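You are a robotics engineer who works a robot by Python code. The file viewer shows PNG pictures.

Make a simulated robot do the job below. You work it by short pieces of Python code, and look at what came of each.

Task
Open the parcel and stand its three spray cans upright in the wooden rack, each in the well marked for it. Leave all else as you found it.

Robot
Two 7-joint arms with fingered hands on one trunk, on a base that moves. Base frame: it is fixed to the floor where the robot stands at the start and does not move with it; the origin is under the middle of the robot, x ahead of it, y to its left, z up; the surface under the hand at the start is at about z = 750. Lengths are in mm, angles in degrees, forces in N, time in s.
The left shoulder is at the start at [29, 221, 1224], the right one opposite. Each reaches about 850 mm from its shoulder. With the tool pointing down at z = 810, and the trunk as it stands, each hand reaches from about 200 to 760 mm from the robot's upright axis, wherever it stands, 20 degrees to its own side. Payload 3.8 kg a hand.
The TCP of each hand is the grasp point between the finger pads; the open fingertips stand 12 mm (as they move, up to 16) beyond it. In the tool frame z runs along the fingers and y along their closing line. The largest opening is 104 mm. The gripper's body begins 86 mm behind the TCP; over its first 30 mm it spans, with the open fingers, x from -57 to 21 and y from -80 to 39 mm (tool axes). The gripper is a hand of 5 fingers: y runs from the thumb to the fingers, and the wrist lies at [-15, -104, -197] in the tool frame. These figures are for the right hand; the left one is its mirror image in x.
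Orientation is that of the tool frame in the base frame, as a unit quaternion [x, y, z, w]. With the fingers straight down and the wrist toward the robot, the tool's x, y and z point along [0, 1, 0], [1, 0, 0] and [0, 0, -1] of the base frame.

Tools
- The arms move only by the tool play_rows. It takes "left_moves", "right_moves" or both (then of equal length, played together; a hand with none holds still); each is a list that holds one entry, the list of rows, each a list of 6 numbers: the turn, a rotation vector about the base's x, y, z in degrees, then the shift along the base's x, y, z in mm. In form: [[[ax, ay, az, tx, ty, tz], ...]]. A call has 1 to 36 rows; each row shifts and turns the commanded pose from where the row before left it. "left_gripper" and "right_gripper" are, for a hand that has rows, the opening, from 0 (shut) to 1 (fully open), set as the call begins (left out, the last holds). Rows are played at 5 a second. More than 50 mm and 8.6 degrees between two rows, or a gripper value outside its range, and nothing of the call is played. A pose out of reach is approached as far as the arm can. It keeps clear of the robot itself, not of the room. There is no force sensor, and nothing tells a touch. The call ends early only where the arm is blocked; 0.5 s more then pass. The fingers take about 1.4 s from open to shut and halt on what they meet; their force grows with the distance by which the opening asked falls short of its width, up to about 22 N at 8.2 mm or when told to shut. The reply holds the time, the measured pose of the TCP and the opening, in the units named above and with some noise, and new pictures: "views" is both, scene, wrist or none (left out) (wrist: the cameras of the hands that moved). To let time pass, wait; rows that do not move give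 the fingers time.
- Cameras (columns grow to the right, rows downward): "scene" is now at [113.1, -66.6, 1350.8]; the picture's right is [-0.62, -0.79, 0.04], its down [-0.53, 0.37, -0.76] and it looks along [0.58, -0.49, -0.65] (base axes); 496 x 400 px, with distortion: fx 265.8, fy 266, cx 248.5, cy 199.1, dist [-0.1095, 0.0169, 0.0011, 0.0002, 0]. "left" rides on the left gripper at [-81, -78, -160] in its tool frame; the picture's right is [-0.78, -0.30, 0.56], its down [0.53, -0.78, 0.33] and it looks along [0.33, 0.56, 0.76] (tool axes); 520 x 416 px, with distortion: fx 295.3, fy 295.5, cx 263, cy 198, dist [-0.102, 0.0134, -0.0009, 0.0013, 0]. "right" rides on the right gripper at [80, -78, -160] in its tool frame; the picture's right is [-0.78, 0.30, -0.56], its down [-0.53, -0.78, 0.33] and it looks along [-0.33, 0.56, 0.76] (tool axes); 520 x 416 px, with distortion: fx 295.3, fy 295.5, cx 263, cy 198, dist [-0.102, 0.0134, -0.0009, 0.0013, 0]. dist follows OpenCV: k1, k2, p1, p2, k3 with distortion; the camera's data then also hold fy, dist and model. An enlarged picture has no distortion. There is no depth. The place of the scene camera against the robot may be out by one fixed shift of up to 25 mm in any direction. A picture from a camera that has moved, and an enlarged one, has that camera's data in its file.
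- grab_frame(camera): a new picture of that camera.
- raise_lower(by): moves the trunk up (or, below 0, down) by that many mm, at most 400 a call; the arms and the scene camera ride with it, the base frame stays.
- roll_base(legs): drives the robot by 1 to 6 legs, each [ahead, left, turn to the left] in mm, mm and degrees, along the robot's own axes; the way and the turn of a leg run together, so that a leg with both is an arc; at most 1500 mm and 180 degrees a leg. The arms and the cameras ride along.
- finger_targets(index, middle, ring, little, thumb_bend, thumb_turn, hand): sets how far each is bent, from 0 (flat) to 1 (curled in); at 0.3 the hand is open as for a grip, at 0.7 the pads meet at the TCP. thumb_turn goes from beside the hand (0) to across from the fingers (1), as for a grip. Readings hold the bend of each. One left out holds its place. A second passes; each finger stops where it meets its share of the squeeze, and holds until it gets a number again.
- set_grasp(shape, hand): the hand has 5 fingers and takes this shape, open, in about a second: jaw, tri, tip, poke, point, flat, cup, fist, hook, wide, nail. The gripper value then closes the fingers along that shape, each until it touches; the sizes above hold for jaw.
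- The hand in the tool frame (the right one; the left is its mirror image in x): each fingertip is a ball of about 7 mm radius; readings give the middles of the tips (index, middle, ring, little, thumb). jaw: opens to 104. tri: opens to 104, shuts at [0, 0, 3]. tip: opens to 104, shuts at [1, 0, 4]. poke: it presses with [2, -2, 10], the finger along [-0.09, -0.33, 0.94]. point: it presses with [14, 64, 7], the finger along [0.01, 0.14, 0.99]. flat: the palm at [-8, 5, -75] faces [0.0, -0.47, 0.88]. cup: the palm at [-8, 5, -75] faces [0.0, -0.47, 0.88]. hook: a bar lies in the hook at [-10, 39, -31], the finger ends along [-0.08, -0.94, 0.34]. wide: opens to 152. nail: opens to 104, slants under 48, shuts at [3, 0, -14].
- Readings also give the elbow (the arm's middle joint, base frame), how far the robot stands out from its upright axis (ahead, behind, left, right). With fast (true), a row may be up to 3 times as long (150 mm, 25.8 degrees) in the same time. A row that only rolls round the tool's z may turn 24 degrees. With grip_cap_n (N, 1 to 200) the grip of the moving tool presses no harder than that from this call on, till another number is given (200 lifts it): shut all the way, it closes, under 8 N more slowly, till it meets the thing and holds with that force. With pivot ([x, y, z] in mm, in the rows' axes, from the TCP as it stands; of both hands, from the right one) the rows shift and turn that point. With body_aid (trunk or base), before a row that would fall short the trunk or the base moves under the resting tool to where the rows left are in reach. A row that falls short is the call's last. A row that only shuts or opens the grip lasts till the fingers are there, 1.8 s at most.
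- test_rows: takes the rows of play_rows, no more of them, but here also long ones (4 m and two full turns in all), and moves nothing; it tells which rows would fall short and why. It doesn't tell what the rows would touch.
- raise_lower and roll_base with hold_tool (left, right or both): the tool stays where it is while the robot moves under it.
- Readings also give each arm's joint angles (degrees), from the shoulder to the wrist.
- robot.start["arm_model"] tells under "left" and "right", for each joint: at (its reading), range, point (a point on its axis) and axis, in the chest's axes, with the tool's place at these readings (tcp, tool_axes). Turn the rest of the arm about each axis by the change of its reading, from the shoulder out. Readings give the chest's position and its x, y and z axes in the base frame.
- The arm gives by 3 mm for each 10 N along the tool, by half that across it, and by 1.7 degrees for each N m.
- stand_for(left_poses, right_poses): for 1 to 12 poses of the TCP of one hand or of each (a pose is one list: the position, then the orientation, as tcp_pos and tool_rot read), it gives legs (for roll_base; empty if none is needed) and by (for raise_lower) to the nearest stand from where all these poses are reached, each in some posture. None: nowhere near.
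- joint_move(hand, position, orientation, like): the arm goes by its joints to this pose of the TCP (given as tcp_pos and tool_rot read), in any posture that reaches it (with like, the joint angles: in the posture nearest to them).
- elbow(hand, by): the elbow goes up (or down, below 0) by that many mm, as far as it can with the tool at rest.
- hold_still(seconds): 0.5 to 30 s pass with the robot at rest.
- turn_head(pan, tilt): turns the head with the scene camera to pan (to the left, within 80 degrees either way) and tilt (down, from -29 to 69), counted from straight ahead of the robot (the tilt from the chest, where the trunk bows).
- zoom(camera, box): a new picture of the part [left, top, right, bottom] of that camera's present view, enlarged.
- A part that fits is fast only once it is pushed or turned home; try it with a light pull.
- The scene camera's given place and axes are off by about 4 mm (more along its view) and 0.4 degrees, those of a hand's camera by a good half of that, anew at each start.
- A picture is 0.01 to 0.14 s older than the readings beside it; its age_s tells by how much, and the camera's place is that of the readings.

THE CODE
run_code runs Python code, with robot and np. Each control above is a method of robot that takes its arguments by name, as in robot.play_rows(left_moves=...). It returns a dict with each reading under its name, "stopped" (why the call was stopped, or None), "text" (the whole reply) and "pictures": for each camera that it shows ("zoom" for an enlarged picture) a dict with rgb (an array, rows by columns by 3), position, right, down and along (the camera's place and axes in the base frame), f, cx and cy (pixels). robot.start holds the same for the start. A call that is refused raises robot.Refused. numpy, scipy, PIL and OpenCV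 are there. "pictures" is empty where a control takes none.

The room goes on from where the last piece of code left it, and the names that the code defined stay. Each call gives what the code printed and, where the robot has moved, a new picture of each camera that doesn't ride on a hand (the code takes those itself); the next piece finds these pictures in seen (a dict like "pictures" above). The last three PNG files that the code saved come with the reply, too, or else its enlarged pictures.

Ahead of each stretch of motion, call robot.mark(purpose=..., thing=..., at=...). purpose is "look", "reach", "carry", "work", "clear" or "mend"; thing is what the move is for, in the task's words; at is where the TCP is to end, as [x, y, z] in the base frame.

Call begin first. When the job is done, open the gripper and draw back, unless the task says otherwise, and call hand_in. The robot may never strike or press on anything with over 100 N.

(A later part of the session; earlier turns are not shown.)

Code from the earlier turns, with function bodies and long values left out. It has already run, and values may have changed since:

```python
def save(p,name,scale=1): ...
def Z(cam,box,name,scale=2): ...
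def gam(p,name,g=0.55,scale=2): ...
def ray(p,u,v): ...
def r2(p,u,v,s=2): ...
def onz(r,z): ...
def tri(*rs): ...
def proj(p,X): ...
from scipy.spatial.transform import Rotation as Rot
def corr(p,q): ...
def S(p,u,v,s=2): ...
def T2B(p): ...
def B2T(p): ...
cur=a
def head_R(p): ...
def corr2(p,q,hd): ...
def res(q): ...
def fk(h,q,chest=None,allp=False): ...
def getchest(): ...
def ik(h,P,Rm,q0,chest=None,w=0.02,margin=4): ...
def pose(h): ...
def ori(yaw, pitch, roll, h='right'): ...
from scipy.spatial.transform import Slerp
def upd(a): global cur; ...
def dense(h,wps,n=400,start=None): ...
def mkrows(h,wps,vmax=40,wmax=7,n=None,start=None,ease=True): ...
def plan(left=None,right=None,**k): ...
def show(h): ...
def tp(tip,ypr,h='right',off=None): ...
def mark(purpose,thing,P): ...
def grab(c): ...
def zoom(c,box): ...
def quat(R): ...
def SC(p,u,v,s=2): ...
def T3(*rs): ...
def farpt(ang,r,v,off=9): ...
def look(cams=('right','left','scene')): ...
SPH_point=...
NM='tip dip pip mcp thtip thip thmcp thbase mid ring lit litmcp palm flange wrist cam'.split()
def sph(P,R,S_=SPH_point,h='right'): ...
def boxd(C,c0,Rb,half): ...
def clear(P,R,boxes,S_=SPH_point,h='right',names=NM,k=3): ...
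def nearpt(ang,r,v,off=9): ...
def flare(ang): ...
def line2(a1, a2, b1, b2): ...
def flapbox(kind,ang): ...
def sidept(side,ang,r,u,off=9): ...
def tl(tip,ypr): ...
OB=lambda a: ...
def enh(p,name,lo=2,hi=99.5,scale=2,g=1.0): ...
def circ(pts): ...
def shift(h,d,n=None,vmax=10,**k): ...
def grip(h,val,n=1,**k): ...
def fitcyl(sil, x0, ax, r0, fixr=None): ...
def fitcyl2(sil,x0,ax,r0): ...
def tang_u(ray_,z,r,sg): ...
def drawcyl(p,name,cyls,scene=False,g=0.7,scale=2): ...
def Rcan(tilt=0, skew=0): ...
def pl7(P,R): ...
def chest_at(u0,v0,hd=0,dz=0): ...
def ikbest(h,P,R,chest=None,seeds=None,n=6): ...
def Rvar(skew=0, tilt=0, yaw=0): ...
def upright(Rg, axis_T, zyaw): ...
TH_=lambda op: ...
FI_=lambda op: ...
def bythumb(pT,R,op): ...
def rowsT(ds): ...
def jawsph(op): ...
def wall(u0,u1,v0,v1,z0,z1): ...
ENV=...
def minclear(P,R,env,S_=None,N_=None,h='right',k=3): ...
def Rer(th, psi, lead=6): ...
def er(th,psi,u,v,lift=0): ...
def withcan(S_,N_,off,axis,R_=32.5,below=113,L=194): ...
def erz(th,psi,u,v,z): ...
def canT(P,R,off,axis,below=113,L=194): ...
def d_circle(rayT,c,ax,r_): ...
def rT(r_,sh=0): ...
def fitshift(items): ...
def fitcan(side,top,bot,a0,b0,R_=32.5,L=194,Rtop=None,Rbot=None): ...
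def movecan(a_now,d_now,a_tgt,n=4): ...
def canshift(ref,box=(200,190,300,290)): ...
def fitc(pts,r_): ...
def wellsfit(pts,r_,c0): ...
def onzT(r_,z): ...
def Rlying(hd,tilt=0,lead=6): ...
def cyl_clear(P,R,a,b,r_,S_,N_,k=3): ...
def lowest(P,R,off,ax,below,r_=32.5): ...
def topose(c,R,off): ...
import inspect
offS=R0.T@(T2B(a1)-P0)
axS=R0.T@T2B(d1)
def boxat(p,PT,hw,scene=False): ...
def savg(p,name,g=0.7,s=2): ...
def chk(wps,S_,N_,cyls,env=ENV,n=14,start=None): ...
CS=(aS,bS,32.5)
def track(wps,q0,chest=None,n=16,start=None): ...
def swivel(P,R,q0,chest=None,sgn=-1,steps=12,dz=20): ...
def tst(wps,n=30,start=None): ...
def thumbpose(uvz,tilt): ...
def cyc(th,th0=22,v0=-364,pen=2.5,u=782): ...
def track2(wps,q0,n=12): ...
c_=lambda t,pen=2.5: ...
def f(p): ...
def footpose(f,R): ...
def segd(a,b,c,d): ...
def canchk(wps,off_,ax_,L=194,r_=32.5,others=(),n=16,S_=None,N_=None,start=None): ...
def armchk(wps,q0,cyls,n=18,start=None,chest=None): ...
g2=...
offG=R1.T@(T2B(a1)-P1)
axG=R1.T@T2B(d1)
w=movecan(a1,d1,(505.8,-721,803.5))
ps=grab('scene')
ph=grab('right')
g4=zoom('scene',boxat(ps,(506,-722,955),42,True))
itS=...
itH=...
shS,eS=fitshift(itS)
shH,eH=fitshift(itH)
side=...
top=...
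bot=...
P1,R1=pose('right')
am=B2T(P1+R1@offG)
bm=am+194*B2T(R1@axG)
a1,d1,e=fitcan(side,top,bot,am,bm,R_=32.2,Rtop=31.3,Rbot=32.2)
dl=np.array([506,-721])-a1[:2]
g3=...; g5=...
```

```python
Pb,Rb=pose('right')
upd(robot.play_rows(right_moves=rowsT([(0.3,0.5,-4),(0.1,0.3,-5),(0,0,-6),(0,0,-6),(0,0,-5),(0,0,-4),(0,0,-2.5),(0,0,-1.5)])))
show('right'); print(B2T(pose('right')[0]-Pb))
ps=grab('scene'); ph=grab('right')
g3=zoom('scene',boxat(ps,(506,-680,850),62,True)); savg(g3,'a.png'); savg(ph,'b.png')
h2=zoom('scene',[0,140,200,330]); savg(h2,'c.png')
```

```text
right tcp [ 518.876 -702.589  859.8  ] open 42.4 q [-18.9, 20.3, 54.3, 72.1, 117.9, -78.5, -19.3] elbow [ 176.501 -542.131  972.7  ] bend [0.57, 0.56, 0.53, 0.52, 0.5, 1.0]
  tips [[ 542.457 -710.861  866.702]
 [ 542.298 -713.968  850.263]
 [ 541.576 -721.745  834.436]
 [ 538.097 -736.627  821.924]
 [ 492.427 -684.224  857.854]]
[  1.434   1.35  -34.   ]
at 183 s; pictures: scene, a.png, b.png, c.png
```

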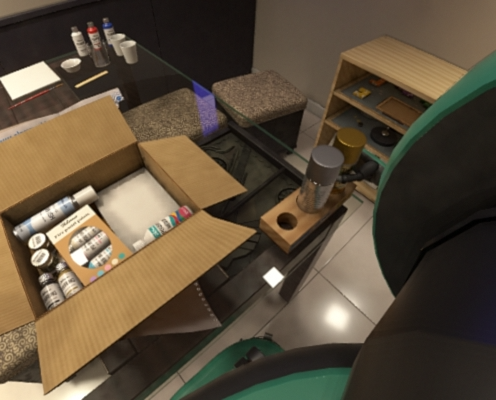

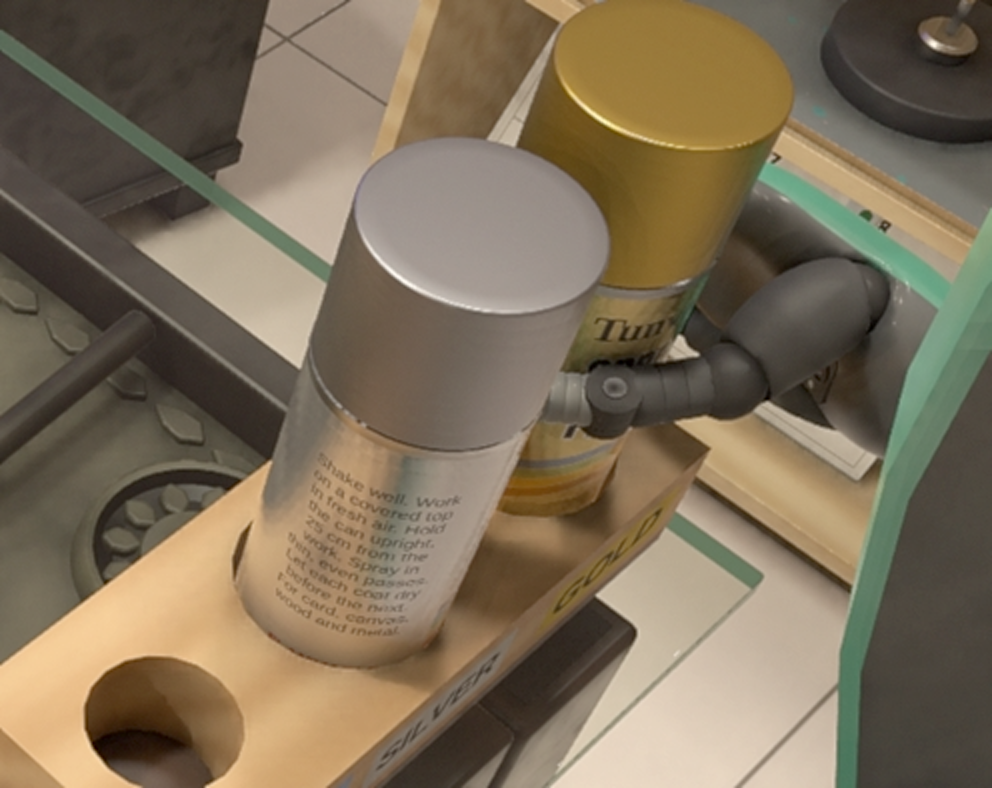

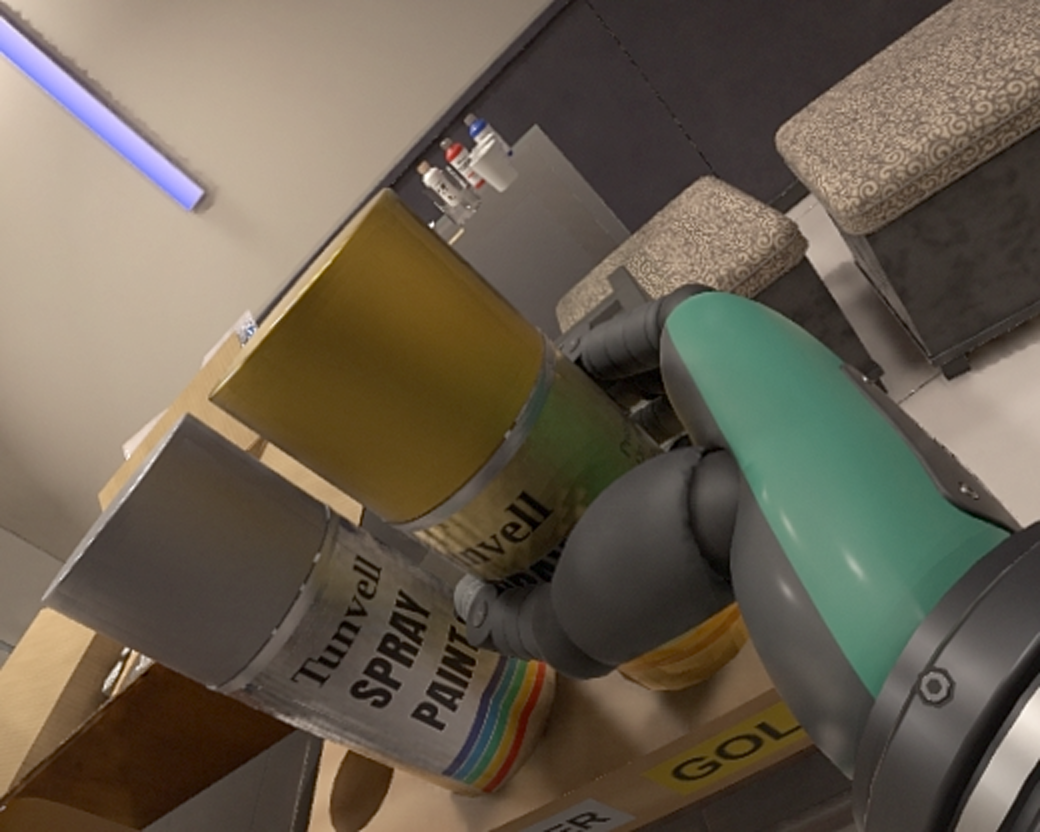

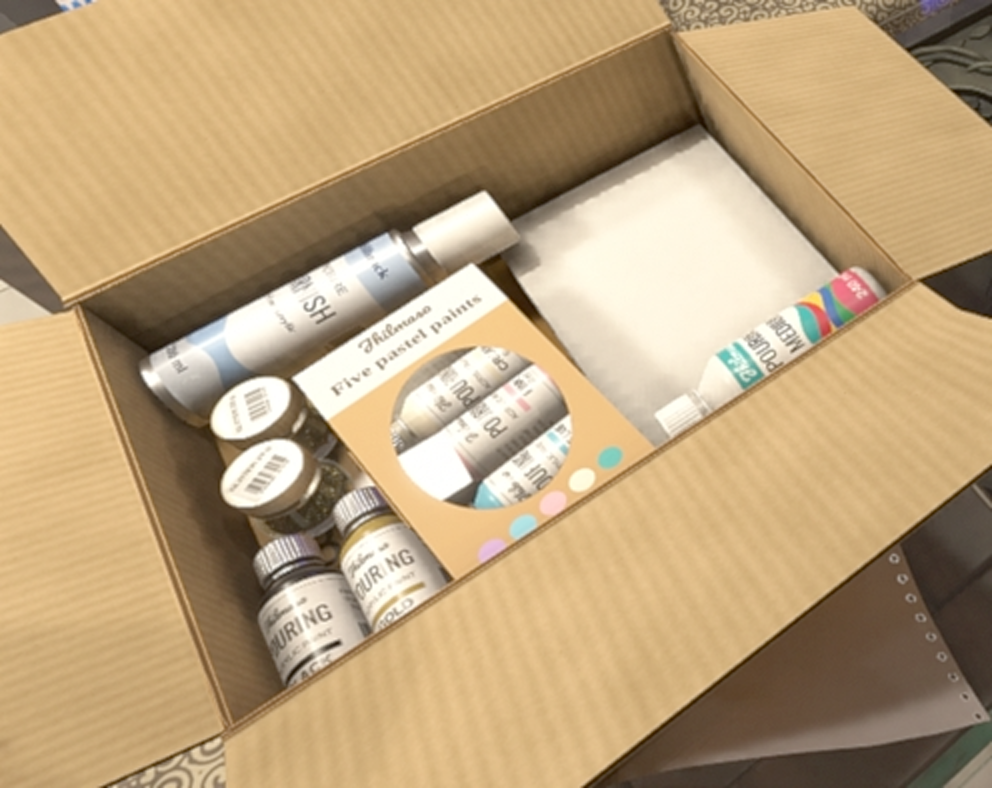

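```python
Pn,Rn=pose('right')
def ontool(p,u,v,x):
    o,e=r2(p,u,v); o=Rn.T@(o-Pn); e=Rn.T@e; return np.round(o+e*(x-o[0])/e[0],1)
# the hand camera rides on the tool, so pixel -> tool frame is the same in every picture
for nm,c,x in [('PIP open90',(590,325),13),('DIP open90',(548,365),12),('tip open90',(537,380),6),('PIP 42',(575,345),13),('MCP',(690,305),8),('thIP open90',(468,657),9),('thIP 42',(478,612),9),('thtip 42',(468,597),0),('thtip90',(445,668),0)]:
    print(nm,ontool(ph,*c,x))
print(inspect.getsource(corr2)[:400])
for nm in ['SC_','SC2','S0']:
    print(nm); print(np.round(globals()[nm][:6],1).tolist(), np.round(globals()[nm][24:30],1).tolist())
v1=zoom('scene',[50,165,134,233]); v2=zoom('scene',[0,190,84,258])
savg(v1,'a.png',g=0.8); savg(v2,'b.png',g=0.8)
```

```text
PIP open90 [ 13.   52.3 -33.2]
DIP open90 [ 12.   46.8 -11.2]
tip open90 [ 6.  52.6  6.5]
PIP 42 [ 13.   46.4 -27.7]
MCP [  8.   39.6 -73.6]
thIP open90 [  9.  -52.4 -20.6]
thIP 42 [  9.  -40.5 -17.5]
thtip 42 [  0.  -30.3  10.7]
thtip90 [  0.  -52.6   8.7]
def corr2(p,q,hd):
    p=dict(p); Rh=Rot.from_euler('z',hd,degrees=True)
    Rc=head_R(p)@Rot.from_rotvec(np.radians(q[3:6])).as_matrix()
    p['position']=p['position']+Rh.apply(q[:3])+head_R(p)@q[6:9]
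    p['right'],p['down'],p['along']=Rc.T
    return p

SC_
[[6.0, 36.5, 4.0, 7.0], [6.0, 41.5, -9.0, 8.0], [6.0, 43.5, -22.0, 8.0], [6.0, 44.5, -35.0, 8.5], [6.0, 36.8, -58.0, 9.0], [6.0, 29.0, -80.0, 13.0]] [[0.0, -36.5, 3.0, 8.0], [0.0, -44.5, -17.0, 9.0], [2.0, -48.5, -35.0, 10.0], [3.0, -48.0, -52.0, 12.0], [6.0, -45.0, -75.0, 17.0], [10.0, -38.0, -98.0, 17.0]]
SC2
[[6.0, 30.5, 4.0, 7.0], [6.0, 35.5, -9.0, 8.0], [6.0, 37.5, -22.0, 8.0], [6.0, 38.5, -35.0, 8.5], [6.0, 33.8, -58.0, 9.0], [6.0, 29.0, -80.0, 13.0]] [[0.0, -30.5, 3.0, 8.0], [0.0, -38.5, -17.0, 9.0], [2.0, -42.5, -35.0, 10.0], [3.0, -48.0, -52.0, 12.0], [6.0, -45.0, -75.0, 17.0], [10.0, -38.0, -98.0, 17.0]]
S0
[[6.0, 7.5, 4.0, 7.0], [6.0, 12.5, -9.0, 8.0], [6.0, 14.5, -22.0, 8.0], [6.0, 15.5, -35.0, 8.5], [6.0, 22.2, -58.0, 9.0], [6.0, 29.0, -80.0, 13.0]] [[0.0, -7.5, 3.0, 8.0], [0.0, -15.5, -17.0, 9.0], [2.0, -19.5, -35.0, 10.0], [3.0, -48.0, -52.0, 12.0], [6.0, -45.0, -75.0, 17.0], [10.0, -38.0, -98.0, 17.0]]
at 183 s; pictures: a.png, b.png
```

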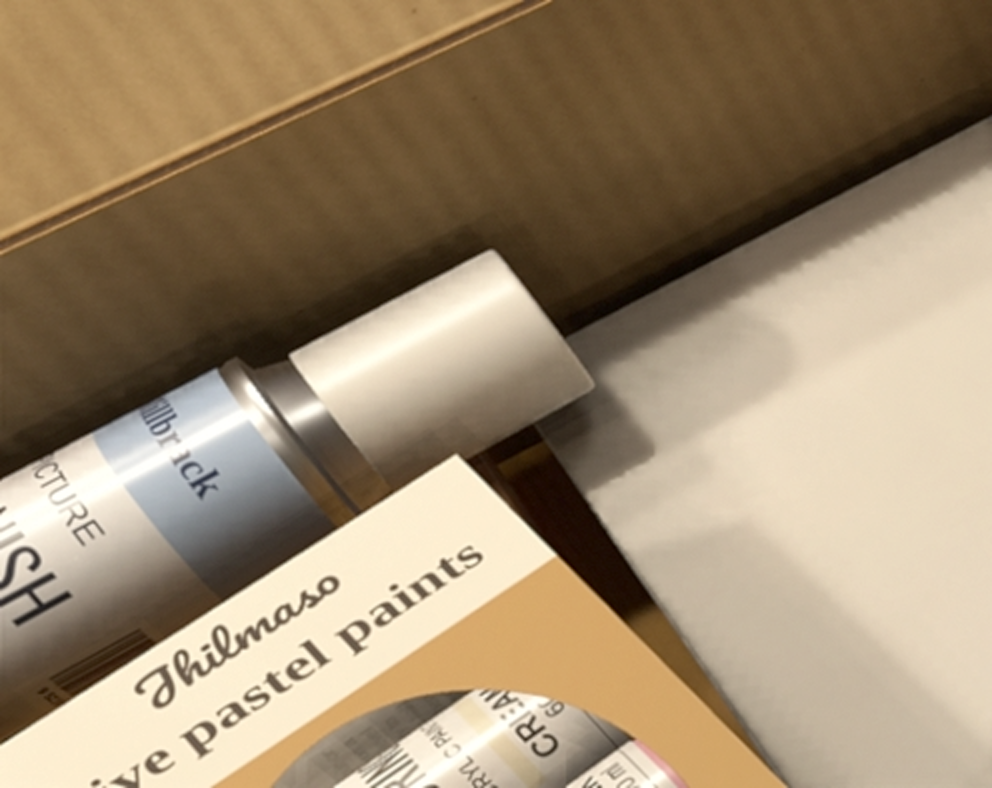

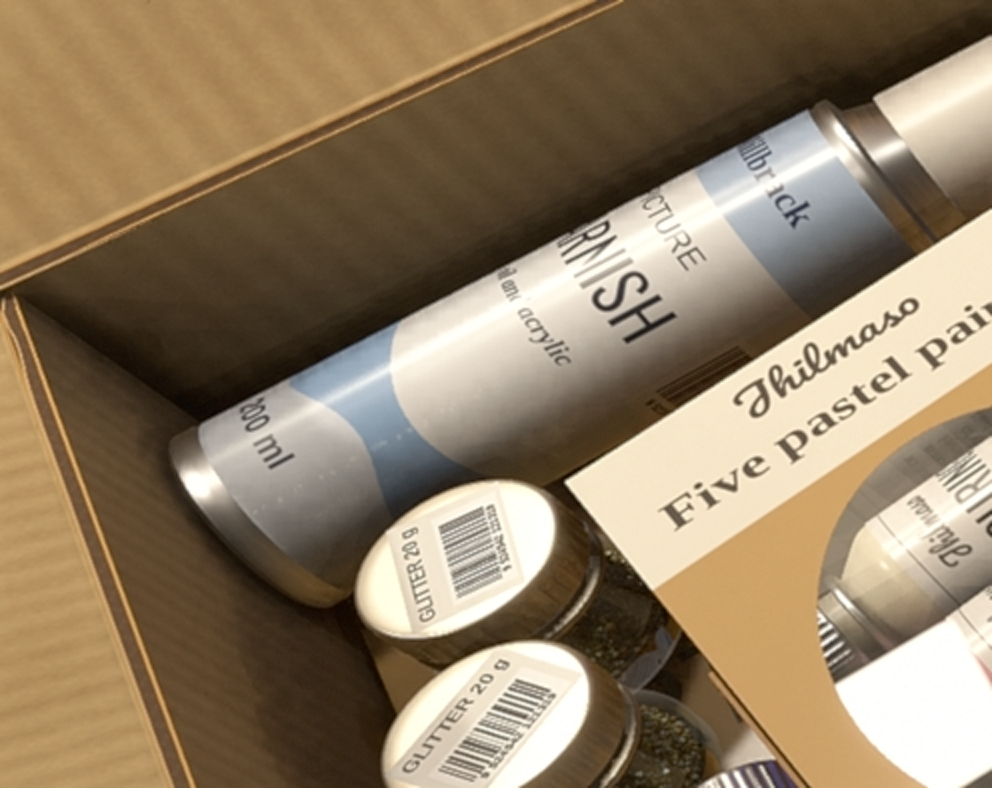

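```python
pl=grab('left'); savg(pl,'a.png')
for nm,c,z in [('box FR',(458,454),830)]:
    o,e=rT(SC(v1,*c),shS); print(nm,onzT((o,e),z))
for nm,c,z in [('box FL',(566,482),830),('rim L',(5,292),865),('rim',(615,3),865),('jar1',(455,560),822)]:
    o,e=rT(SC(v2,*c),shS); print(nm,onzT((o,e),z))
for nm,c,z in [('rim',(5,248),865),('rim',(545,3),865),('pad',(590,497),786),('pad',(790,785),786),('pad far',(570,335),786),('pad far',(985,120),786),('box R',(785,783),830)]:
    print(nm,onzT(rT(SC(v1,*c),shS),z))
def drawv(p,name,a_,b_,scene):
    d_=(b_-a_)/np.linalg.norm(b_-a_); sh=shS if scene else 0
    drawcyl(p,name,[(a_-sh,a_+d_*133-sh,22.5),(a_+d_*144-sh,a_+d_*187-sh,18)],scene=scene)
aV=np.array([853,-70,808.5]); bV=np.array([859,-257,808.5])
drawv(v1,'b.png',aV,bV,True); drawv(v2,'c.png',aV,bV,True)
```

```text
box FR [ 813.425 -226.14 ]
box FL [ 800.029 -126.496]
rim L [882.242 -67.628]
rim [ 884.242 -181.117]
jar1 [ 803.193 -101.87 ]
rim [ 884.943 -181.532]
rim [ 883.75  -288.807]
pad [ 827.508 -240.126]
pad [ 731.102 -241.144]
pad far [ 874.49  -255.349]
pad far [ 874.914 -358.899]
box R [ 698.72 -242.21]
at 183 s; pictures: a.png, b.png, c.png
```

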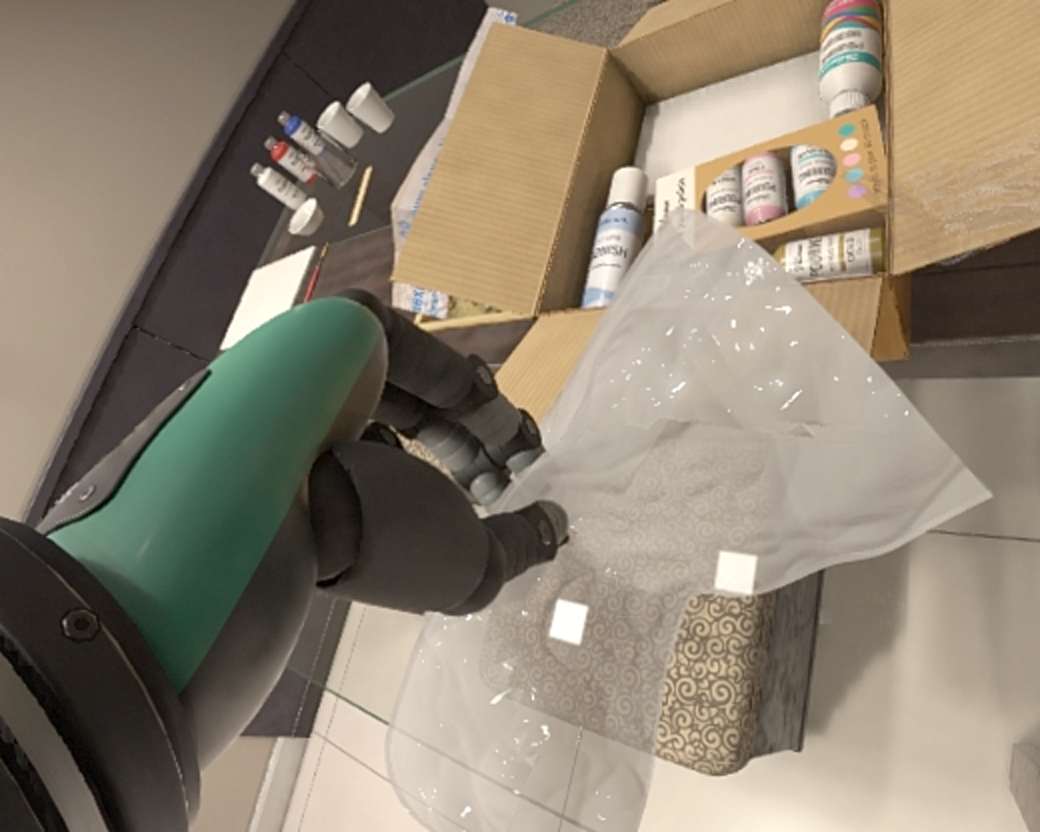

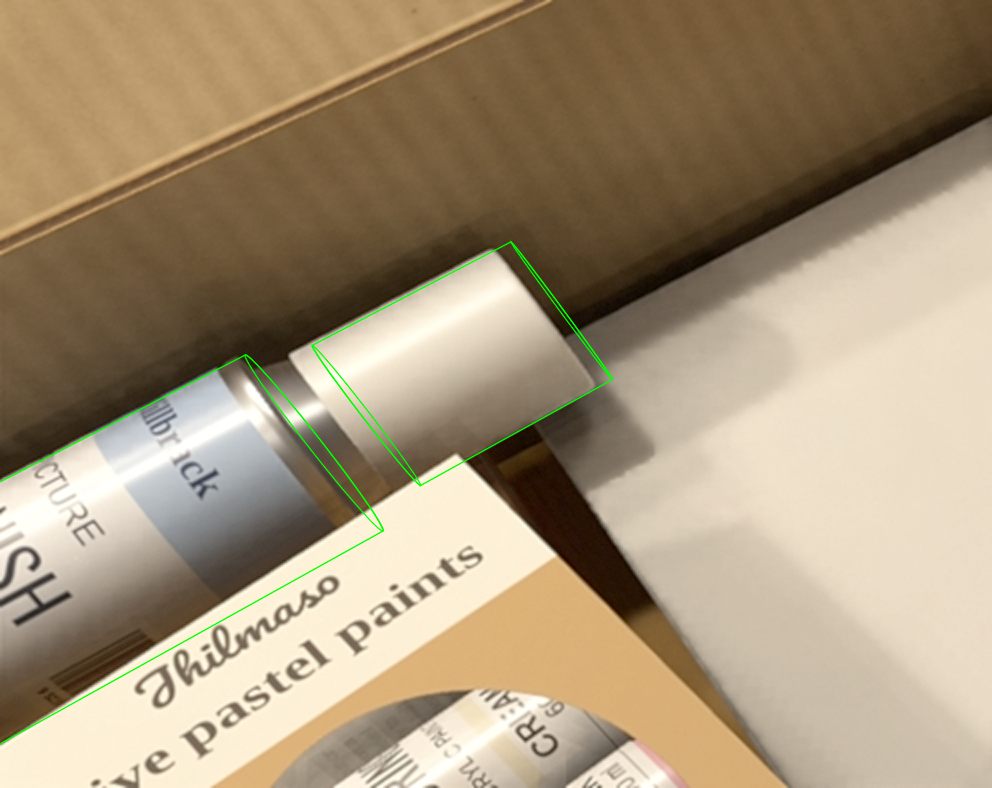

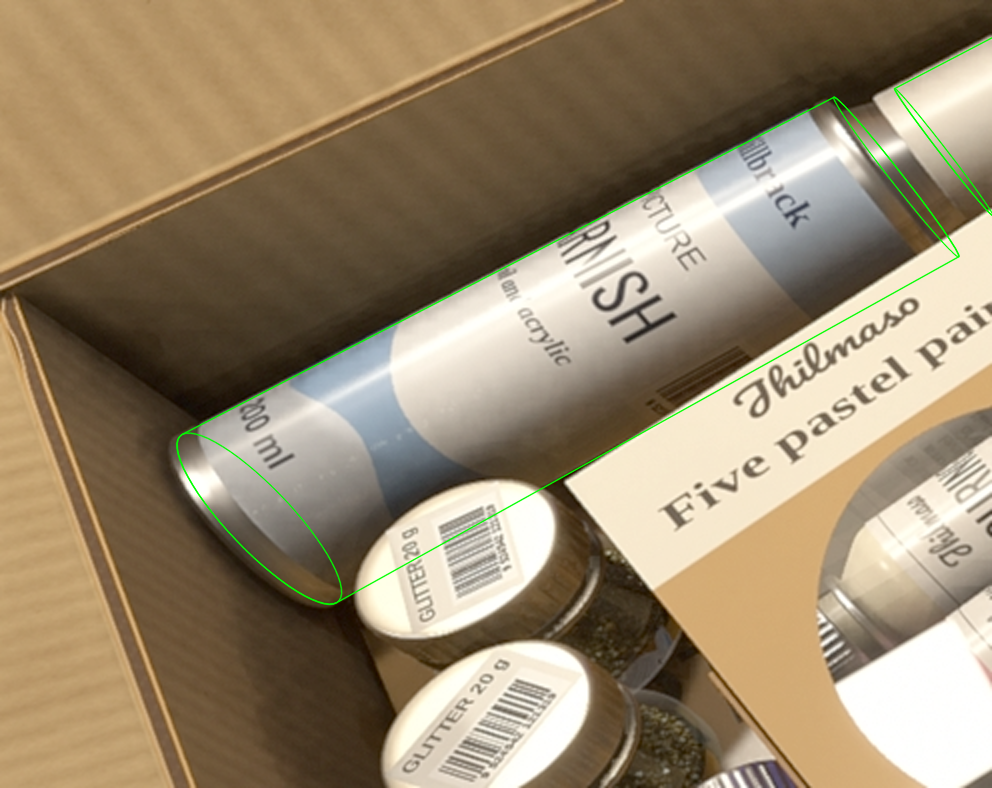

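```python
Pl,Rl=pose('left')
def ontoolL(u,v,x):
    o,e=r2(pl,u,v); o=Rl.T@(o-Pl); e=Rl.T@e; return np.round(o+e*(x-o[0])/e[0],1)
for x in (-6,-10,-13):
    print(x,'closed PIP',ontoolL(482,377,x),'DIP',ontoolL(528,428,x),'tip',ontoolL(522,460,x),'thIP',ontoolL(552,522,x+6),'thMCP',ontoolL(465,570,x+6))
for x in (6,10,13):
    print(x,'open90 PIP',ontool(ph,590,325,x),'DIP',ontool(ph,548,365,x),'wrap PIP',ontool(ph,575,345,x),'thIP90',ontool(ph,468,657,x-4),'thMCP90',ontool(ph,580,655,x-6),'thMCP42',ontool(ph,580,635,x-6))
print(cur['left_fingertips'])
```

```text
-6 closed PIP [ -6.   43.6 -17.3] DIP [-6.  29.7  3.3] tip [-6.  12.4 -9.4] thIP [ 0.  -3.4  8.3] thMCP [  0.  -26.7 -46. ]
-10 closed PIP [-10.   37.2 -24.8] DIP [-10.   24.   -5.3] tip [-10.    7.7 -17.4] thIP [-4. -7.  0.] thMCP [ -4.  -29.2 -51.6]
-13 closed PIP [-13.   32.4 -30.5] DIP [-13.   19.7 -11.8] tip [-13.    4.1 -23.4] thIP [-7.  -9.7 -6.2] thMCP [ -7.  -31.  -55.8]
6 open90 PIP [  6.  66. -20.] DIP [ 6.  57.8  1.9] wrap PIP [  6.   59.5 -13.9] thIP90 [  2.  -49.9  -6.8] thMCP90 [  0.  -48.3 -52.5] thMCP42 [  0.  -43.8 -50.7]
10 open90 PIP [ 10.   58.2 -27.5] DIP [10.  50.5 -6.9] wrap PIP [ 10.   52.  -21.8] thIP90 [  6.  -51.3 -14.7] thMCP90 [  4.  -49.8 -57.9] thMCP42 [  4.  -45.5 -56.2]
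13 open90 PIP [ 13.   52.3 -33.2] DIP [ 13.   44.9 -13.4] wrap PIP [ 13.   46.4 -27.7] thIP90 [  9.  -52.4 -20.6] thMCP90 [  7.  -50.9 -61.9] thMCP42 [  7.  -46.8 -60.2]
[[-6.0, 9.6, 2.2], [11.5, 6.6, 5.6], [26.2, 3.2, 0.5], [43.1, 40.5, -12.4], [-1.6, -6.5, 2.6]]
at 183 s; pictures: none, as the robot has not moved
```

```python
def jaw2(op,free=None):
    L=[];N=[]
    for n,x,dz in (('i',6,0),('m',-11,0),('r',-28,-4),('l',-43,-17)):
        y=(op+15)/2 if not(free and n in free) else 8
        s=(y-8)/43; pip=37+21*s; dip=24+27*s
        for k,p in enumerate([(x,y,4+dz,7),(x,dip,-6+dz,7.5),(x,pip,-26+dz*.8,8.5),(x,(pip+38)/2,-49+dz*.5,9),(x,38,-72+dz*.3,11)]): L.append(p);N.append(n+str(k)+':')
    y=(op+15)/2; s=(y-8)/44
    for k,p in enumerate([(0,-y,3,7.5),(0,-(14+40*s),-16,9),(1,-(22+31*s),-35,9.5),(3,-(31+20*s),-55,13),(7,-(32+12*s),-78,17),(10,-35,-98,17)]): L.append(p);N.append('t%d:'%k)
    L+=[(-40,-5,-100,20),(-35,-35,-125,24),(-10,10,-92,20)];N+=['edge','heel','palm']
    for s_,n in zip(SPH_point[-4:],NM[-4:]): L.append(tuple(s_)); N.append(n)
    return np.array(L,float),N
print(SPH_point[-4:],NM[-4:])
FR=np.array([813.5,-226.5]); FL=np.array([800,-126.5]); ev=(FL-FR)/np.linalg.norm(FL-FR); eu=np.array([ev[1],-ev[0]])
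cb=(FR+FL)/2-eu*92
ENV2=dict(ENV); ENV2['paint']=(np.r_[cb,808],np.array([[*eu,0],[*ev,0],[0,0,1]]).T,np.array([92,50.5,22.]))
ENV2['floor']=(np.array([752,-233,767.]),np.eye(3),np.array([132,164,19.]))
ENV2['medium']=(np.array([647,-325,810.]),np.eye(3),np.array([24,70,24.]))
aV=np.array([853,-68.5,808.5]); bV=np.array([859,-253.5,808.5]); dV=(bV-aV)/np.linalg.norm(bV-aV); yV=np.degrees(np.arctan2(dV[0],-dV[1])); print(yV)
def dist_all(P,R,S_,env):
    C,r=sph(P,R,S_); return {n:(boxd(C,*b)-r) for n,b in env.items()}
res=[]
Sa,Na=jaw2(43)
for tilt in (25,30,35,40,45):
  for skew in (0,8,15,22):
    for s_ in (160,165,170):
      R=Rvar(skew,tilt,yV); best=None
      for dy in np.arange(-2,8,1.):
        for dz in np.arange(2,16,1.):
          P=T2B(aV+dV*s_)-R@np.array([0,dy,dz])
          D_=dist_all(P,R,Sa,{k:ENV2[k] for k in ('wF','far','paint','floor')})
          C,r=sph(P,R,Sa); t=(C-aV)@dV; rad=np.linalg.norm(C-aV-np.outer(t,dV),axis=1)-r-np.where(t<138,22.5,18); rad=rad[t<192].min()
          m=min(min(v.min() for v in D_.values()),rad)
          if m>0.8:
              ti=C[0]-aV; ti=ti-(ti@dV)*dV; tt=C[20]-aV; tt=tt-(tt@dV)*dV; tm=C[5]-aV; tm=tm-(tm@dV)*dV
              ang=[np.degrees(np.arctan2(x[0],x[2])) for x in (ti,tm,tt)]
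              sp=(ang[0]+ang[1])/2-ang[2]
              if best is None or sp>best[0]: best=(round(sp),tilt,skew,s_,dy,dz,round(m,1),np.round(ang))
      if best: res.append(best)
res.sort(key=lambda t:-t[0])
for r_ in res[:22]: print(r_)
```

```text
[[ -15.   -5. -100.   25.]
 [ -15.  -71. -153.   36.]
 [ -15. -104. -197.   55.]
 [  80.  -78. -160.   30.]] ['palm', 'flange', 'wrist', 'cam']
1.8575903703202568
(148, 40, 8, 170, np.float64(3.0), np.float64(12.0), np.float64(1.3), array([  31.,   36., -114.]))
(148, 45, 8, 170, np.float64(-1.0), np.float64(12.0), np.float64(1.4), array([  29.,   33., -117.]))
(146, 45, 15, 160, np.float64(0.0), np.float64(13.0), np.float64(1.1), array([  26.,   34., -117.]))
(146, 45, 15, 165, np.float64(0.0), np.float64(13.0), np.float64(0.9), array([  26.,   34., -117.]))
(143, 40, 15, 160, np.float64(3.0), np.float64(14.0), np.float64(1.3), array([  27.,   35., -112.]))
(143, 40, 15, 165, np.float64(3.0), np.float64(14.0), np.float64(1.1), array([  27.,   35., -112.]))
(143, 40, 15, 170, np.float64(3.0), np.float64(14.0), np.float64(1.0), array([  27.,   35., -112.]))
(143, 45, 15, 170, np.float64(0.0), np.float64(14.0), np.float64(1.4), array([  24.,   32., -115.]))
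(142, 45, 22, 160, np.float64(2.0), np.float64(15.0), np.float64(0.9), array([  20.,   32., -115.]))
(142, 45, 22, 165, np.float64(2.0), np.float64(15.0), np.float64(0.9), array([  20.,   32., -115.]))
(142, 45, 22, 170, np.float64(2.0), np.float64(15.0), np.float64(0.8), array([  20.,   32., -115.]))
(141, 35, 8, 165, np.float64(4.0), np.float64(14.0), np.float64(1.0), array([  32.,   36., -107.]))
(141, 35, 8, 170, np.float64(4.0), np.float64(14.0), np.float64(0.9), array([  32.,   36., -107.]))
at 183 s; pictures: none, as the robot has not moved
```

```python
SP=167; offP=np.array([0,2.5,11.5])
def vdir(phi): return np.array([-np.sin(np.radians(phi)),-np.cos(np.radians(phi)),0])
def pinch(c,phi,tilt=40,skew=10,o=offP): R=Rvar(skew,tilt,-phi); return (T2B(c)-R@o,R)
c0=aV+dV*SP
way=[(c0,-yV,40,10),(np.array([856,-270,811]),0,38,8),(np.array([846,-305,811.5]),4,36,5),(np.array([822,-324,811]),14,34,2),(np.array([797,-328,809.5]),23,32,0),(np.array([780,-328,808.5]),29,32,0)]
Sp,Np=jaw2(36,free='rl')
for c,phi,tl,sk in way:
    d_=vdir(phi); ft=c-d_*SP; rel=np.r_[FR,0]-ft; cc=abs(rel[0]*d_[1]-rel[1]*d_[0])-22.5
    print(np.round(c),phi,'foot',np.round(ft),'corner',round(cc,1),'wall',round(884-ft[0]-22.5*np.cos(np.radians(phi)),1),'|',minclear(*pinch(c,phi,tl,sk),{k:v for k,v in ENV2.items() if k!='floor'},Sp,Np))
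c,phi=way[-1][:2]; ft=c-vdir(phi)*SP
Sg,Ng=jaw2(58)
for sg in (88,95):
  for sk in (6,12):
    R=Rvar(sk,0,-phi); P=T2B(ft+vdir(phi)*sg)-R@np.array([0,0,-9.])
    print(sg,sk,np.round(B2T(P)),minclear(P,R,ENV2,Sg,Ng,k=5))
print('pinch');
for e,m,q in ikbest('right',*pinch(c0,-yV),n=6)[:3]: print('   ',e,m,np.round(q))
print('drag end')
for e,m,q in ikbest('right',*pinch(c,phi,32,0),n=6)[:3]: print('   ',e,m,np.round(q))
Rg=Rvar(10,0,-phi); Pg=T2B(ft+vdir(phi)*90)-Rg@np.array([0,0,-9.])
print('grasp')
for e,m,q in ikbest('right',Pg,Rg,n=6)[:3]: print('   ',e,m,np.round(q))
offV=Rg.T@(T2B(ft)-Pg); axV=Rg.T@T2B(vdir(phi)); print(offV,axV)
aG=np.array([506,-721,757.]); CG=(aG,aG+[0,0,194],32.5)
Sc,Nc=jaw2(34)
for zy in (-75,-60,-45,-30,-15,0):
    R=upright(Rg,vdir(phi),zy); P=T2B((506,-549.5,757))-R@offV
    print(zy,np.round(B2T(P)),minclear(P,R,ENV,Sc,Nc,k=3),'| shut',cyl_clear(P,R,*CS,Sc,Nc,k=2),'| open',cyl_clear(P,R,*CS,Sg,Ng,k=2))
    for dz in (0,110):
        cp,cR=getchest(); o=ikbest('right',P,R,chest=(cp+[0,0,dz],cR),n=5)
        print('      trunk',dz,[(e,m,np.round(q).astype(int).tolist()) for e,m,q in o[:1]])
```

```text
[ 858. -235.  808.] -1.8575903703202568 foot [853. -68. 808.] corner 22.1 wall 8.5 | wN/wrist-14 near/wrist-13 wF/m1:3
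[ 856 -270  811] 0 foot [ 856. -103.  811.] corner 20.0 wall 5.5 | wN/wrist-7 near/wrist-6 wF/m1:5
[ 846. -305.  812.] 4 foot [ 858. -138.  812.] corner 15.4 wall 3.9 | wN/wrist-2 near/wrist-2 wF/i1:14
[ 822 -324  811] 14 foot [ 862. -162.  811.] corner 9.3 wall -0.2 | near/wrist-2 wN/wrist3 wR/l2:22
[ 797. -328.  810.] 23 foot [ 862. -174.  810.] corner 2.0 wall 1.0 | near/wrist-1 wN/wrist9 wR/l2:21
[ 780. -328.  808.] 29 foot [ 861. -182.  808.] corner -2.6 wall 3.4 | near/wrist-5 wN/wrist10 wR/l2:22
88 6 [ 819. -258.  800.] paint/t1:0 floor/m0:1 wF/i2:11 far/i4:23 table/m0:39
88 12 [ 819. -257.  800.] floor/m0:0 paint/t1:1 wF/i2:12 far/i3:25 table/m0:38
95 6 [ 815. -264.  800.] floor/m0:1 paint/t2:6 wF/i2:14 far/i4:26 table/m0:39
95 12 [ 816. -263.  800.] floor/m0:0 paint/t1:7 wF/i2:15 far/i3:28 table/m0:38
pinch
    0.0 47.0 [ 36.  24. -64.  78. -47. -36. 104.]
    0.0 39.0 [ 24.  16. -44.  78. -51. -27.  89.]
    0.1 34.0 [ 29.  21. -54.  78. 130.  32. -83.]
drag end
    0.0 34.0 [ 15.  11. -42.  91. -51. -72.  80.]
    0.1 31.0 [ 13.   8. -38.  91. -54. -69.  78.]
    0.0 30.0 [ 19.  15. -48.  91. 134.  76. -96.]
grasp
    0.0 43.0 [ 53.  20. -71.  77.  15. -71.  92.]
    0.0 41.0 [ 48.  18. -63.  77.  10. -72.  88.]
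    0.0 23.0 [  80.   20. -111.   77. -141.   61.  -65.]
[88.633 -0.     6.628] [-0.985 -0.    -0.174]
-75 [ 508. -558.  845.] table/cam31 near/heel32 rack/i0:33 | shut t0:27 m0:39 | open t0:28 t1:46
      trunk 0 [(np.float64(0.1), 20.0, [-23, 55, -43, 124, 114, 92, -150])]
      trunk 110 [(np.float64(0.1), 34.0, [-32, 24, -22, 99, -91, -66, 39])]
-60 [ 510. -557.  845.] rack/i0:33 near/edge47 table/cam55 | shut t0:21 t1:37 | open t0:19 t1:36
      trunk 0 [(np.float64(0.1), 18.0, [-21, 69, -51, 126, 111, 87, -140])]
      trunk 110 [(np.float64(0.0), 40.0, [-23, 48, -45, 100, 98, 75, -132])]
-45 [ 512. -556.  845.] rack/i0:33 near/l4:51 table/cam73 | shut t0:16 t1:29 | open t0:10 t1:25
      trunk 0 [(np.float64(0.0), 19.0, [-12, 80, -66, 125, 104, 81, -129])]
      trunk 110 [(np.float64(0.0), 43.0, [-17, 59, -57, 99, 93, 72, -122])]
-30 [ 514. -554.  845.] rack/i0:33 near/l4:59 table/cam82 | shut t0:14 t1:21 | open t0:4 t1:15
      trunk 0 [(np.float64(0.0), 23.0, [-7, 88, -73, 121, 91, 74, -118])]
      trunk 110 [(np.float64(0.0), 47.0, [-15, 66, -62, 96, 80, 68, -111])]
-15 [ 515. -552.  845.] rack/i0:33 near/l3:72 table/cam80 | shut t0:15 t1:15 | open t0:3 t1:6
      trunk 0 [(np.float64(0.0), 28.0, [-4, 92, -75, 116, 75, 68, -105])]
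      trunk 110 [(np.float64(0.0), 50.0, [-11, 70, -65, 90, 64, 65, -98])]
0 [ 515. -550.  845.] rack/i0:33 table/cam67 near/l2:78 | shut t1:11 t2:12 | open t1:0 t2:5
      trunk 0 [(np.float64(0.0), 35.0, [-2, 94, -74, 109, 57, 66, -91])]
      trunk 110 [(np.float64(0.0), 50.0, [-9, 71, -64, 83, 45, 65, -84])]
at 183 s; pictures: none, as the robot has not moved
```

```python
res=[]
for tilt in (29,31,33,35):
  for skew in (4,8,12):
    for s_ in (164,168):
      R=Rvar(skew,tilt,yV); best=None
      for dy in np.arange(0,8,0.5):
        for dz in np.arange(8,17,0.5):
          P=T2B(aV+dV*s_)-R@np.array([0,dy,dz])
          D_=dist_all(P,R,Sa,{k:ENV2[k] for k in ('wF','far','paint','floor','wN','near')})
          C,r=sph(P,R,Sa); t=(C-aV)@dV; rad=np.linalg.norm(C-aV-np.outer(t,dV),axis=1)-r-np.where(t<138,22.5,18); rad=rad[t<192].min()
          m=min(min(v.min() for v in D_.values()),rad)
          if m>0.3:
              an=lambda x:(lambda y:np.degrees(np.arctan2(y[0],y[2])))((x-aV)-((x-aV)@dV)*dV)
              ang=[an(C[0]),an(C[5]),an(C[20])]; sp=(ang[0]+ang[1])/2-ang[2]
              if best is None or sp>best[0]: best=(round(sp),tilt,skew,s_,float(dy),float(dz),round(float(m),1),np.round(ang),round(float(min(D_['wN'].min(),D_['near'].min()))),round(float(D_['paint'].min()),1))
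      if best: res.append(best)
res.sort(key=lambda t:-t[0])
for r_ in res[:14]: print(r_)
Pn,Rn=pose('right'); S80,N80=jaw2(82)
wW=[(Pn+Rn@np.array([0,0,-72.])+[0,0,12],Rn),(T2B((490,-790,975)),Rn)]
def between(Ra,Rb,s): return Slerp([0,1],Rot.from_matrix([Ra,Rb]))(s).as_matrix()
Rp=Rvar(8,33,yV)
pre=(pinch(aV+dV*167,-yV,33,8,np.array([0,4,13.]))[0]+T2B((-22,0,75)),Rp)
wT=[(T2B((600,-730,1060)),between(Rn,Rp,0.2)),(T2B((740,-500,1050)),between(Rn,Rp,0.65)),(T2B((815,-290,965)),between(Rn,Rp,0.97)),pre]
chk(wW,S80,N80,[CS,CG],n=7); chk(wT,S80,N80,[CS,CG],env=ENV2,n=12,start=wW[-1])
print(tst(wW+wT+[pinch(aV+dV*167,-yV,33,8,np.array([0,4,13.])),pinch(np.array([781,-341,808.5]),28,22,0,np.array([0,4,13.])),(Pg,Rg)],n=36))
armchk(wW+wT,cur['right_joint angles'],[CS,CG],n=16)
```

```text
(146, 35, 8, 168, 4.5, 12.5, 0.4, array([  34.,   39., -109.]), 4, 3.5)
(144, 33, 4, 168, 5.0, 13.0, 0.4, array([  36.,   38., -107.]), 12, 1.6)
(144, 35, 4, 168, 3.5, 13.0, 0.4, array([  35.,   37., -108.]), 6, 0.4)
(144, 35, 8, 164, 4.5, 13.0, 0.4, array([  33.,   38., -109.]), 4, 0.4)
(142, 35, 12, 164, 4.5, 14.0, 0.5, array([  31.,   38., -107.]), 3, 4.2)
(142, 35, 12, 168, 4.5, 14.0, 0.4, array([  31.,   38., -107.]), 3, 8.2)
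(141, 33, 8, 164, 5.0, 14.0, 0.4, array([  33.,   38., -105.]), 12, 1.9)
(141, 33, 8, 168, 5.0, 14.0, 0.4, array([  33.,   38., -105.]), 12, 5.6)
(138, 31, 4, 168, 5.5, 14.5, 0.4, array([  34.,   37., -103.]), 21, 2.5)
(136, 33, 12, 164, 5.0, 15.5, 0.6, array([  29.,   37., -103.]), 11, 4.4)
(136, 33, 12, 168, 5.0, 15.5, 0.4, array([  29.,   37., -103.]), 11, 8.4)
(135, 31, 8, 164, 5.5, 15.5, 0.5, array([  32.,   36., -101.]), 20, 2.0)
(135, 31, 8, 168, 5.5, 15.5, 0.5, array([  32.,   36., -101.]), 20, 6.0)
(133, 29, 4, 168, 6.0, 16.0, 0.5, array([ 33.,  35., -99.]), 30, 2.7)
[ 519. -703.  860.] rack/l0:15 table/l0:66 | t0:11 / t1:9
[ 497. -731.  864.] rack/l0:20 table/l0:70 | t0:47 / i0:7
[ 483. -754.  875.] rack/l0:39 table/l0:83 | t0:74 / i0:18
[ 482. -767.  888.] rack/l0:58 table/l0:100 | t0:85 / t0:26
[ 486. -777.  910.] rack/l0:81 table/l0:124 | t0:93 / t0:26
[ 488. -785.  940.] rack/l0:110 table/l0:154 | t0:99 / t0:28
[ 490. -790.  975.] rack/l0:144 table/l0:190 | t0:105 / t0:35
[ 490. -790.  975.] rack/l0:144 table/l0:190 | t0:105 / t0:35
[ 541. -767. 1027.] rack/l0:194 table/l0:242 | t0:96 / t0:63
[ 590. -737. 1059.] rack/l0:237 table/l0:277 | t0:107 / t0:92
[ 634. -698. 1060.] rack/t0:243 R/t0:257 | t0:108 / t1:106
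[ 672. -641. 1058.] R/t0:226 rack/t0:247 | t1:119 / wrist111
[ 706. -575. 1055.] R/t0:200 near/t0:214 | wrist120 / wrist121
[ 735. -510. 1051.] R/t0:176 wR/t0:181 | wrist127 / wrist151
[ 762. -449. 1041.] wR/t0:147 R/t0:148 | wrist146 / wrist194
[ 786. -385. 1019.] R/t0:120 wR/t0:121 | wrist179 / wrist244
[ 805. -324.  988.] wR/t0:114 R/t0:114 | wrist220 / wrist296
[ 819. -276.  951.] far/m0:88 paint/t0:95 | wrist258 / wrist339
[ 826. -238.  892.] paint/t0:27 far/m0:38 | wrist284 / wrist369
every row is in reach
[ 519. -703.  860.] [-19.  20.  54.  72. 118. -78. -19.] 0.0 elbow [ 177. -539.  973.] wrist [ 326. -815.  872.] [214, 171]
[ 482. -756.  877.] [-20.  28.  59.  61. 121. -86. -21.] 0.0 elbow [ 180. -576.  993.] wrist [ 289. -869.  889.] [254, 223]
[ 487. -781.  925.] [-21.  32.  61.  64. 122. -86. -14.] 0.0 elbow [ 178. -593. 1007.] wrist [ 294. -893.  937.] [261, 227]
[ 492. -789.  985.] [-24.  34.  66.  72. 123. -84.  -7.] 0.0 elbow [ 167. -600. 1018.] wrist [ 299. -902.  998.] [271, 235]
[ 531. -769. 1030.] [-24.  34.  65.  84. 120. -77.  -2.] 0.0 elbow [ 168. -602. 1020.] wrist [ 339. -882. 1054.] [255, 214]
[ 588. -738. 1059.] [-22.  37.  60.  93. 115. -69.   2.] 0.0 elbow [ 181. -610. 1021.] wrist [ 397. -849. 1092.] [224, 181]
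[ 630. -703. 1060.] [-20.  38.  54.  99. 110. -61.   2.] 0.0 elbow [ 190. -613. 1020.] wrist [ 439. -812. 1105.] [194, 153]
[ 665. -654. 1058.] [-20.  38.  48. 107. 101. -53.   4.] 0.0 elbow [ 195. -614. 1019.] wrist [ 475. -758. 1115.] [163, 134]
[ 696. -596. 1056.] [-19.  40.  39. 115.  89. -45.  10.] 0.0 elbow [ 202. -618. 1022.] wrist [ 506. -693. 1123.] [138, 136]
[ 724. -536. 1053.] [-14.  41.  28. 122.  69. -42.  21.] 0.0 elbow [ 226. -617. 1015.] wrist [ 534. -626. 1130.] [126, 153]
[ 749. -481. 1048.] [ -4.  38.  16. 125.  49. -45.  29.] 0.0 elbow [ 262. -602.  997.] wrist [ 559. -563. 1133.] [121, 170]
[ 772. -423. 1034.] [  5.  32.   3. 124.  32. -49.  31.] 0.0 elbow [ 297. -570.  977.] wrist [ 582. -498. 1126.] [122, 188]
[ 792. -366. 1011.] [ 11.  24.  -8. 121.  16. -51.  31.] 0.0 elbow [ 325. -530.  960.] wrist [ 602. -432. 1108.] [138, 215]
[ 809. -314.  982.] [ 14.  17. -17. 115.   2. -50.  31.] 0.0 elbow [ 341. -490.  951.] wrist [ 618. -371. 1084.] [166, 246]
[ 820. -271.  946.] [ 15.  10. -23. 108.  -8. -47.  32.] 0.0 elbow [ 347. -457.  945.] wrist [ 628. -322. 1051.] [194, 275]
[ 826. -238.  892.] [ 14.   4. -25.  98. -19. -39.  35.] 0.0 elbow [ 342. -425.  941.] wrist [ 635. -286.  997.] [224, 305]
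at 183 s; pictures: scene
```

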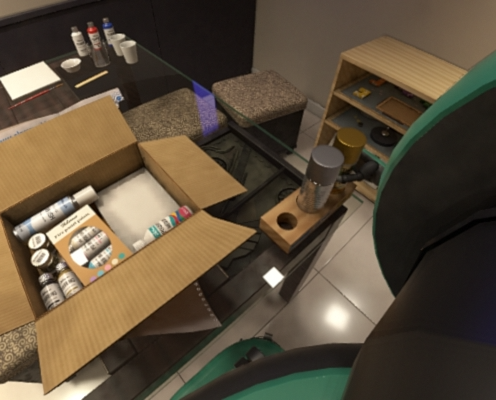

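```python
TL,SK=33.5,6; offP=np.array([0,4.7,13.]); SP=168
wP=pinch(aV+dV*SP,-yV,TL,SK,offP); Rp=wP[1]
pre=(wP[0]+T2B((-24,0,95)),Rp)
mark('clear','gold spray can',wW[-1][0])
grip('right',0.8); print(cur['right_opening'])
if cur['right_opening']>76:
    Pn,Rn=pose('right')
    wW=[(Pn+Rn@np.array([0,0,-72.])+[0,0,12],Rn),(T2B((488,-795,985)),Rn)]
    upd(robot.play_rows(**plan(right=wW,vmax=36)))
    wT=[(T2B((600,-730,1060)),between(Rn,Rp,0.2)),(T2B((740,-500,1050)),between(Rn,Rp,0.65)),(T2B((812,-295,985)),between(Rn,Rp,0.97)),pre]
    kw=plan(right=wT); t=robot.test_rows(**kw)['text']; print(t[:60])
    if t.startswith('every') and not cur['stopped']:
        mark('reach','varnish spray can',pre[0])
        upd(robot.play_rows(**kw,right_gripper=0.41)); show('right'); print(cur['right_fingertips'])
pr=grab('right'); ps=grab('scene'); savg(ps,'b.png',g=0.85)
drawv(pr,'a.png',aV,bV,False)
```

```text
84.9
every row is in reach
right fingertips at the last pose, as 
right tcp [ 823.067 -238.148  911.3  ] open 42.0 q [18.9, 12.0, -32.9, 100.9, -20.7, -45.8, 45.7] elbow [ 362.852 -460.979  949.6  ] bend [0.54, 0.54, 0.53, 0.54, 0.53, 1.0]
  tips [[ 847.802 -231.466  924.194]
 [ 850.516 -248.208  922.48 ]
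 [ 850.58  -265.804  924.444]
 [ 846.16  -281.389  934.721]
 [ 800.465 -238.392  892.539]]
[[5.6, 27.9, 3.6], [-11.4, 28.8, 4.5], [-28.7, 29.5, 0.8], [-42.9, 31.1, -12.0], [0.1, -29.2, 3.2]]
at 191 s; pictures: scene, b.png, a.png
```

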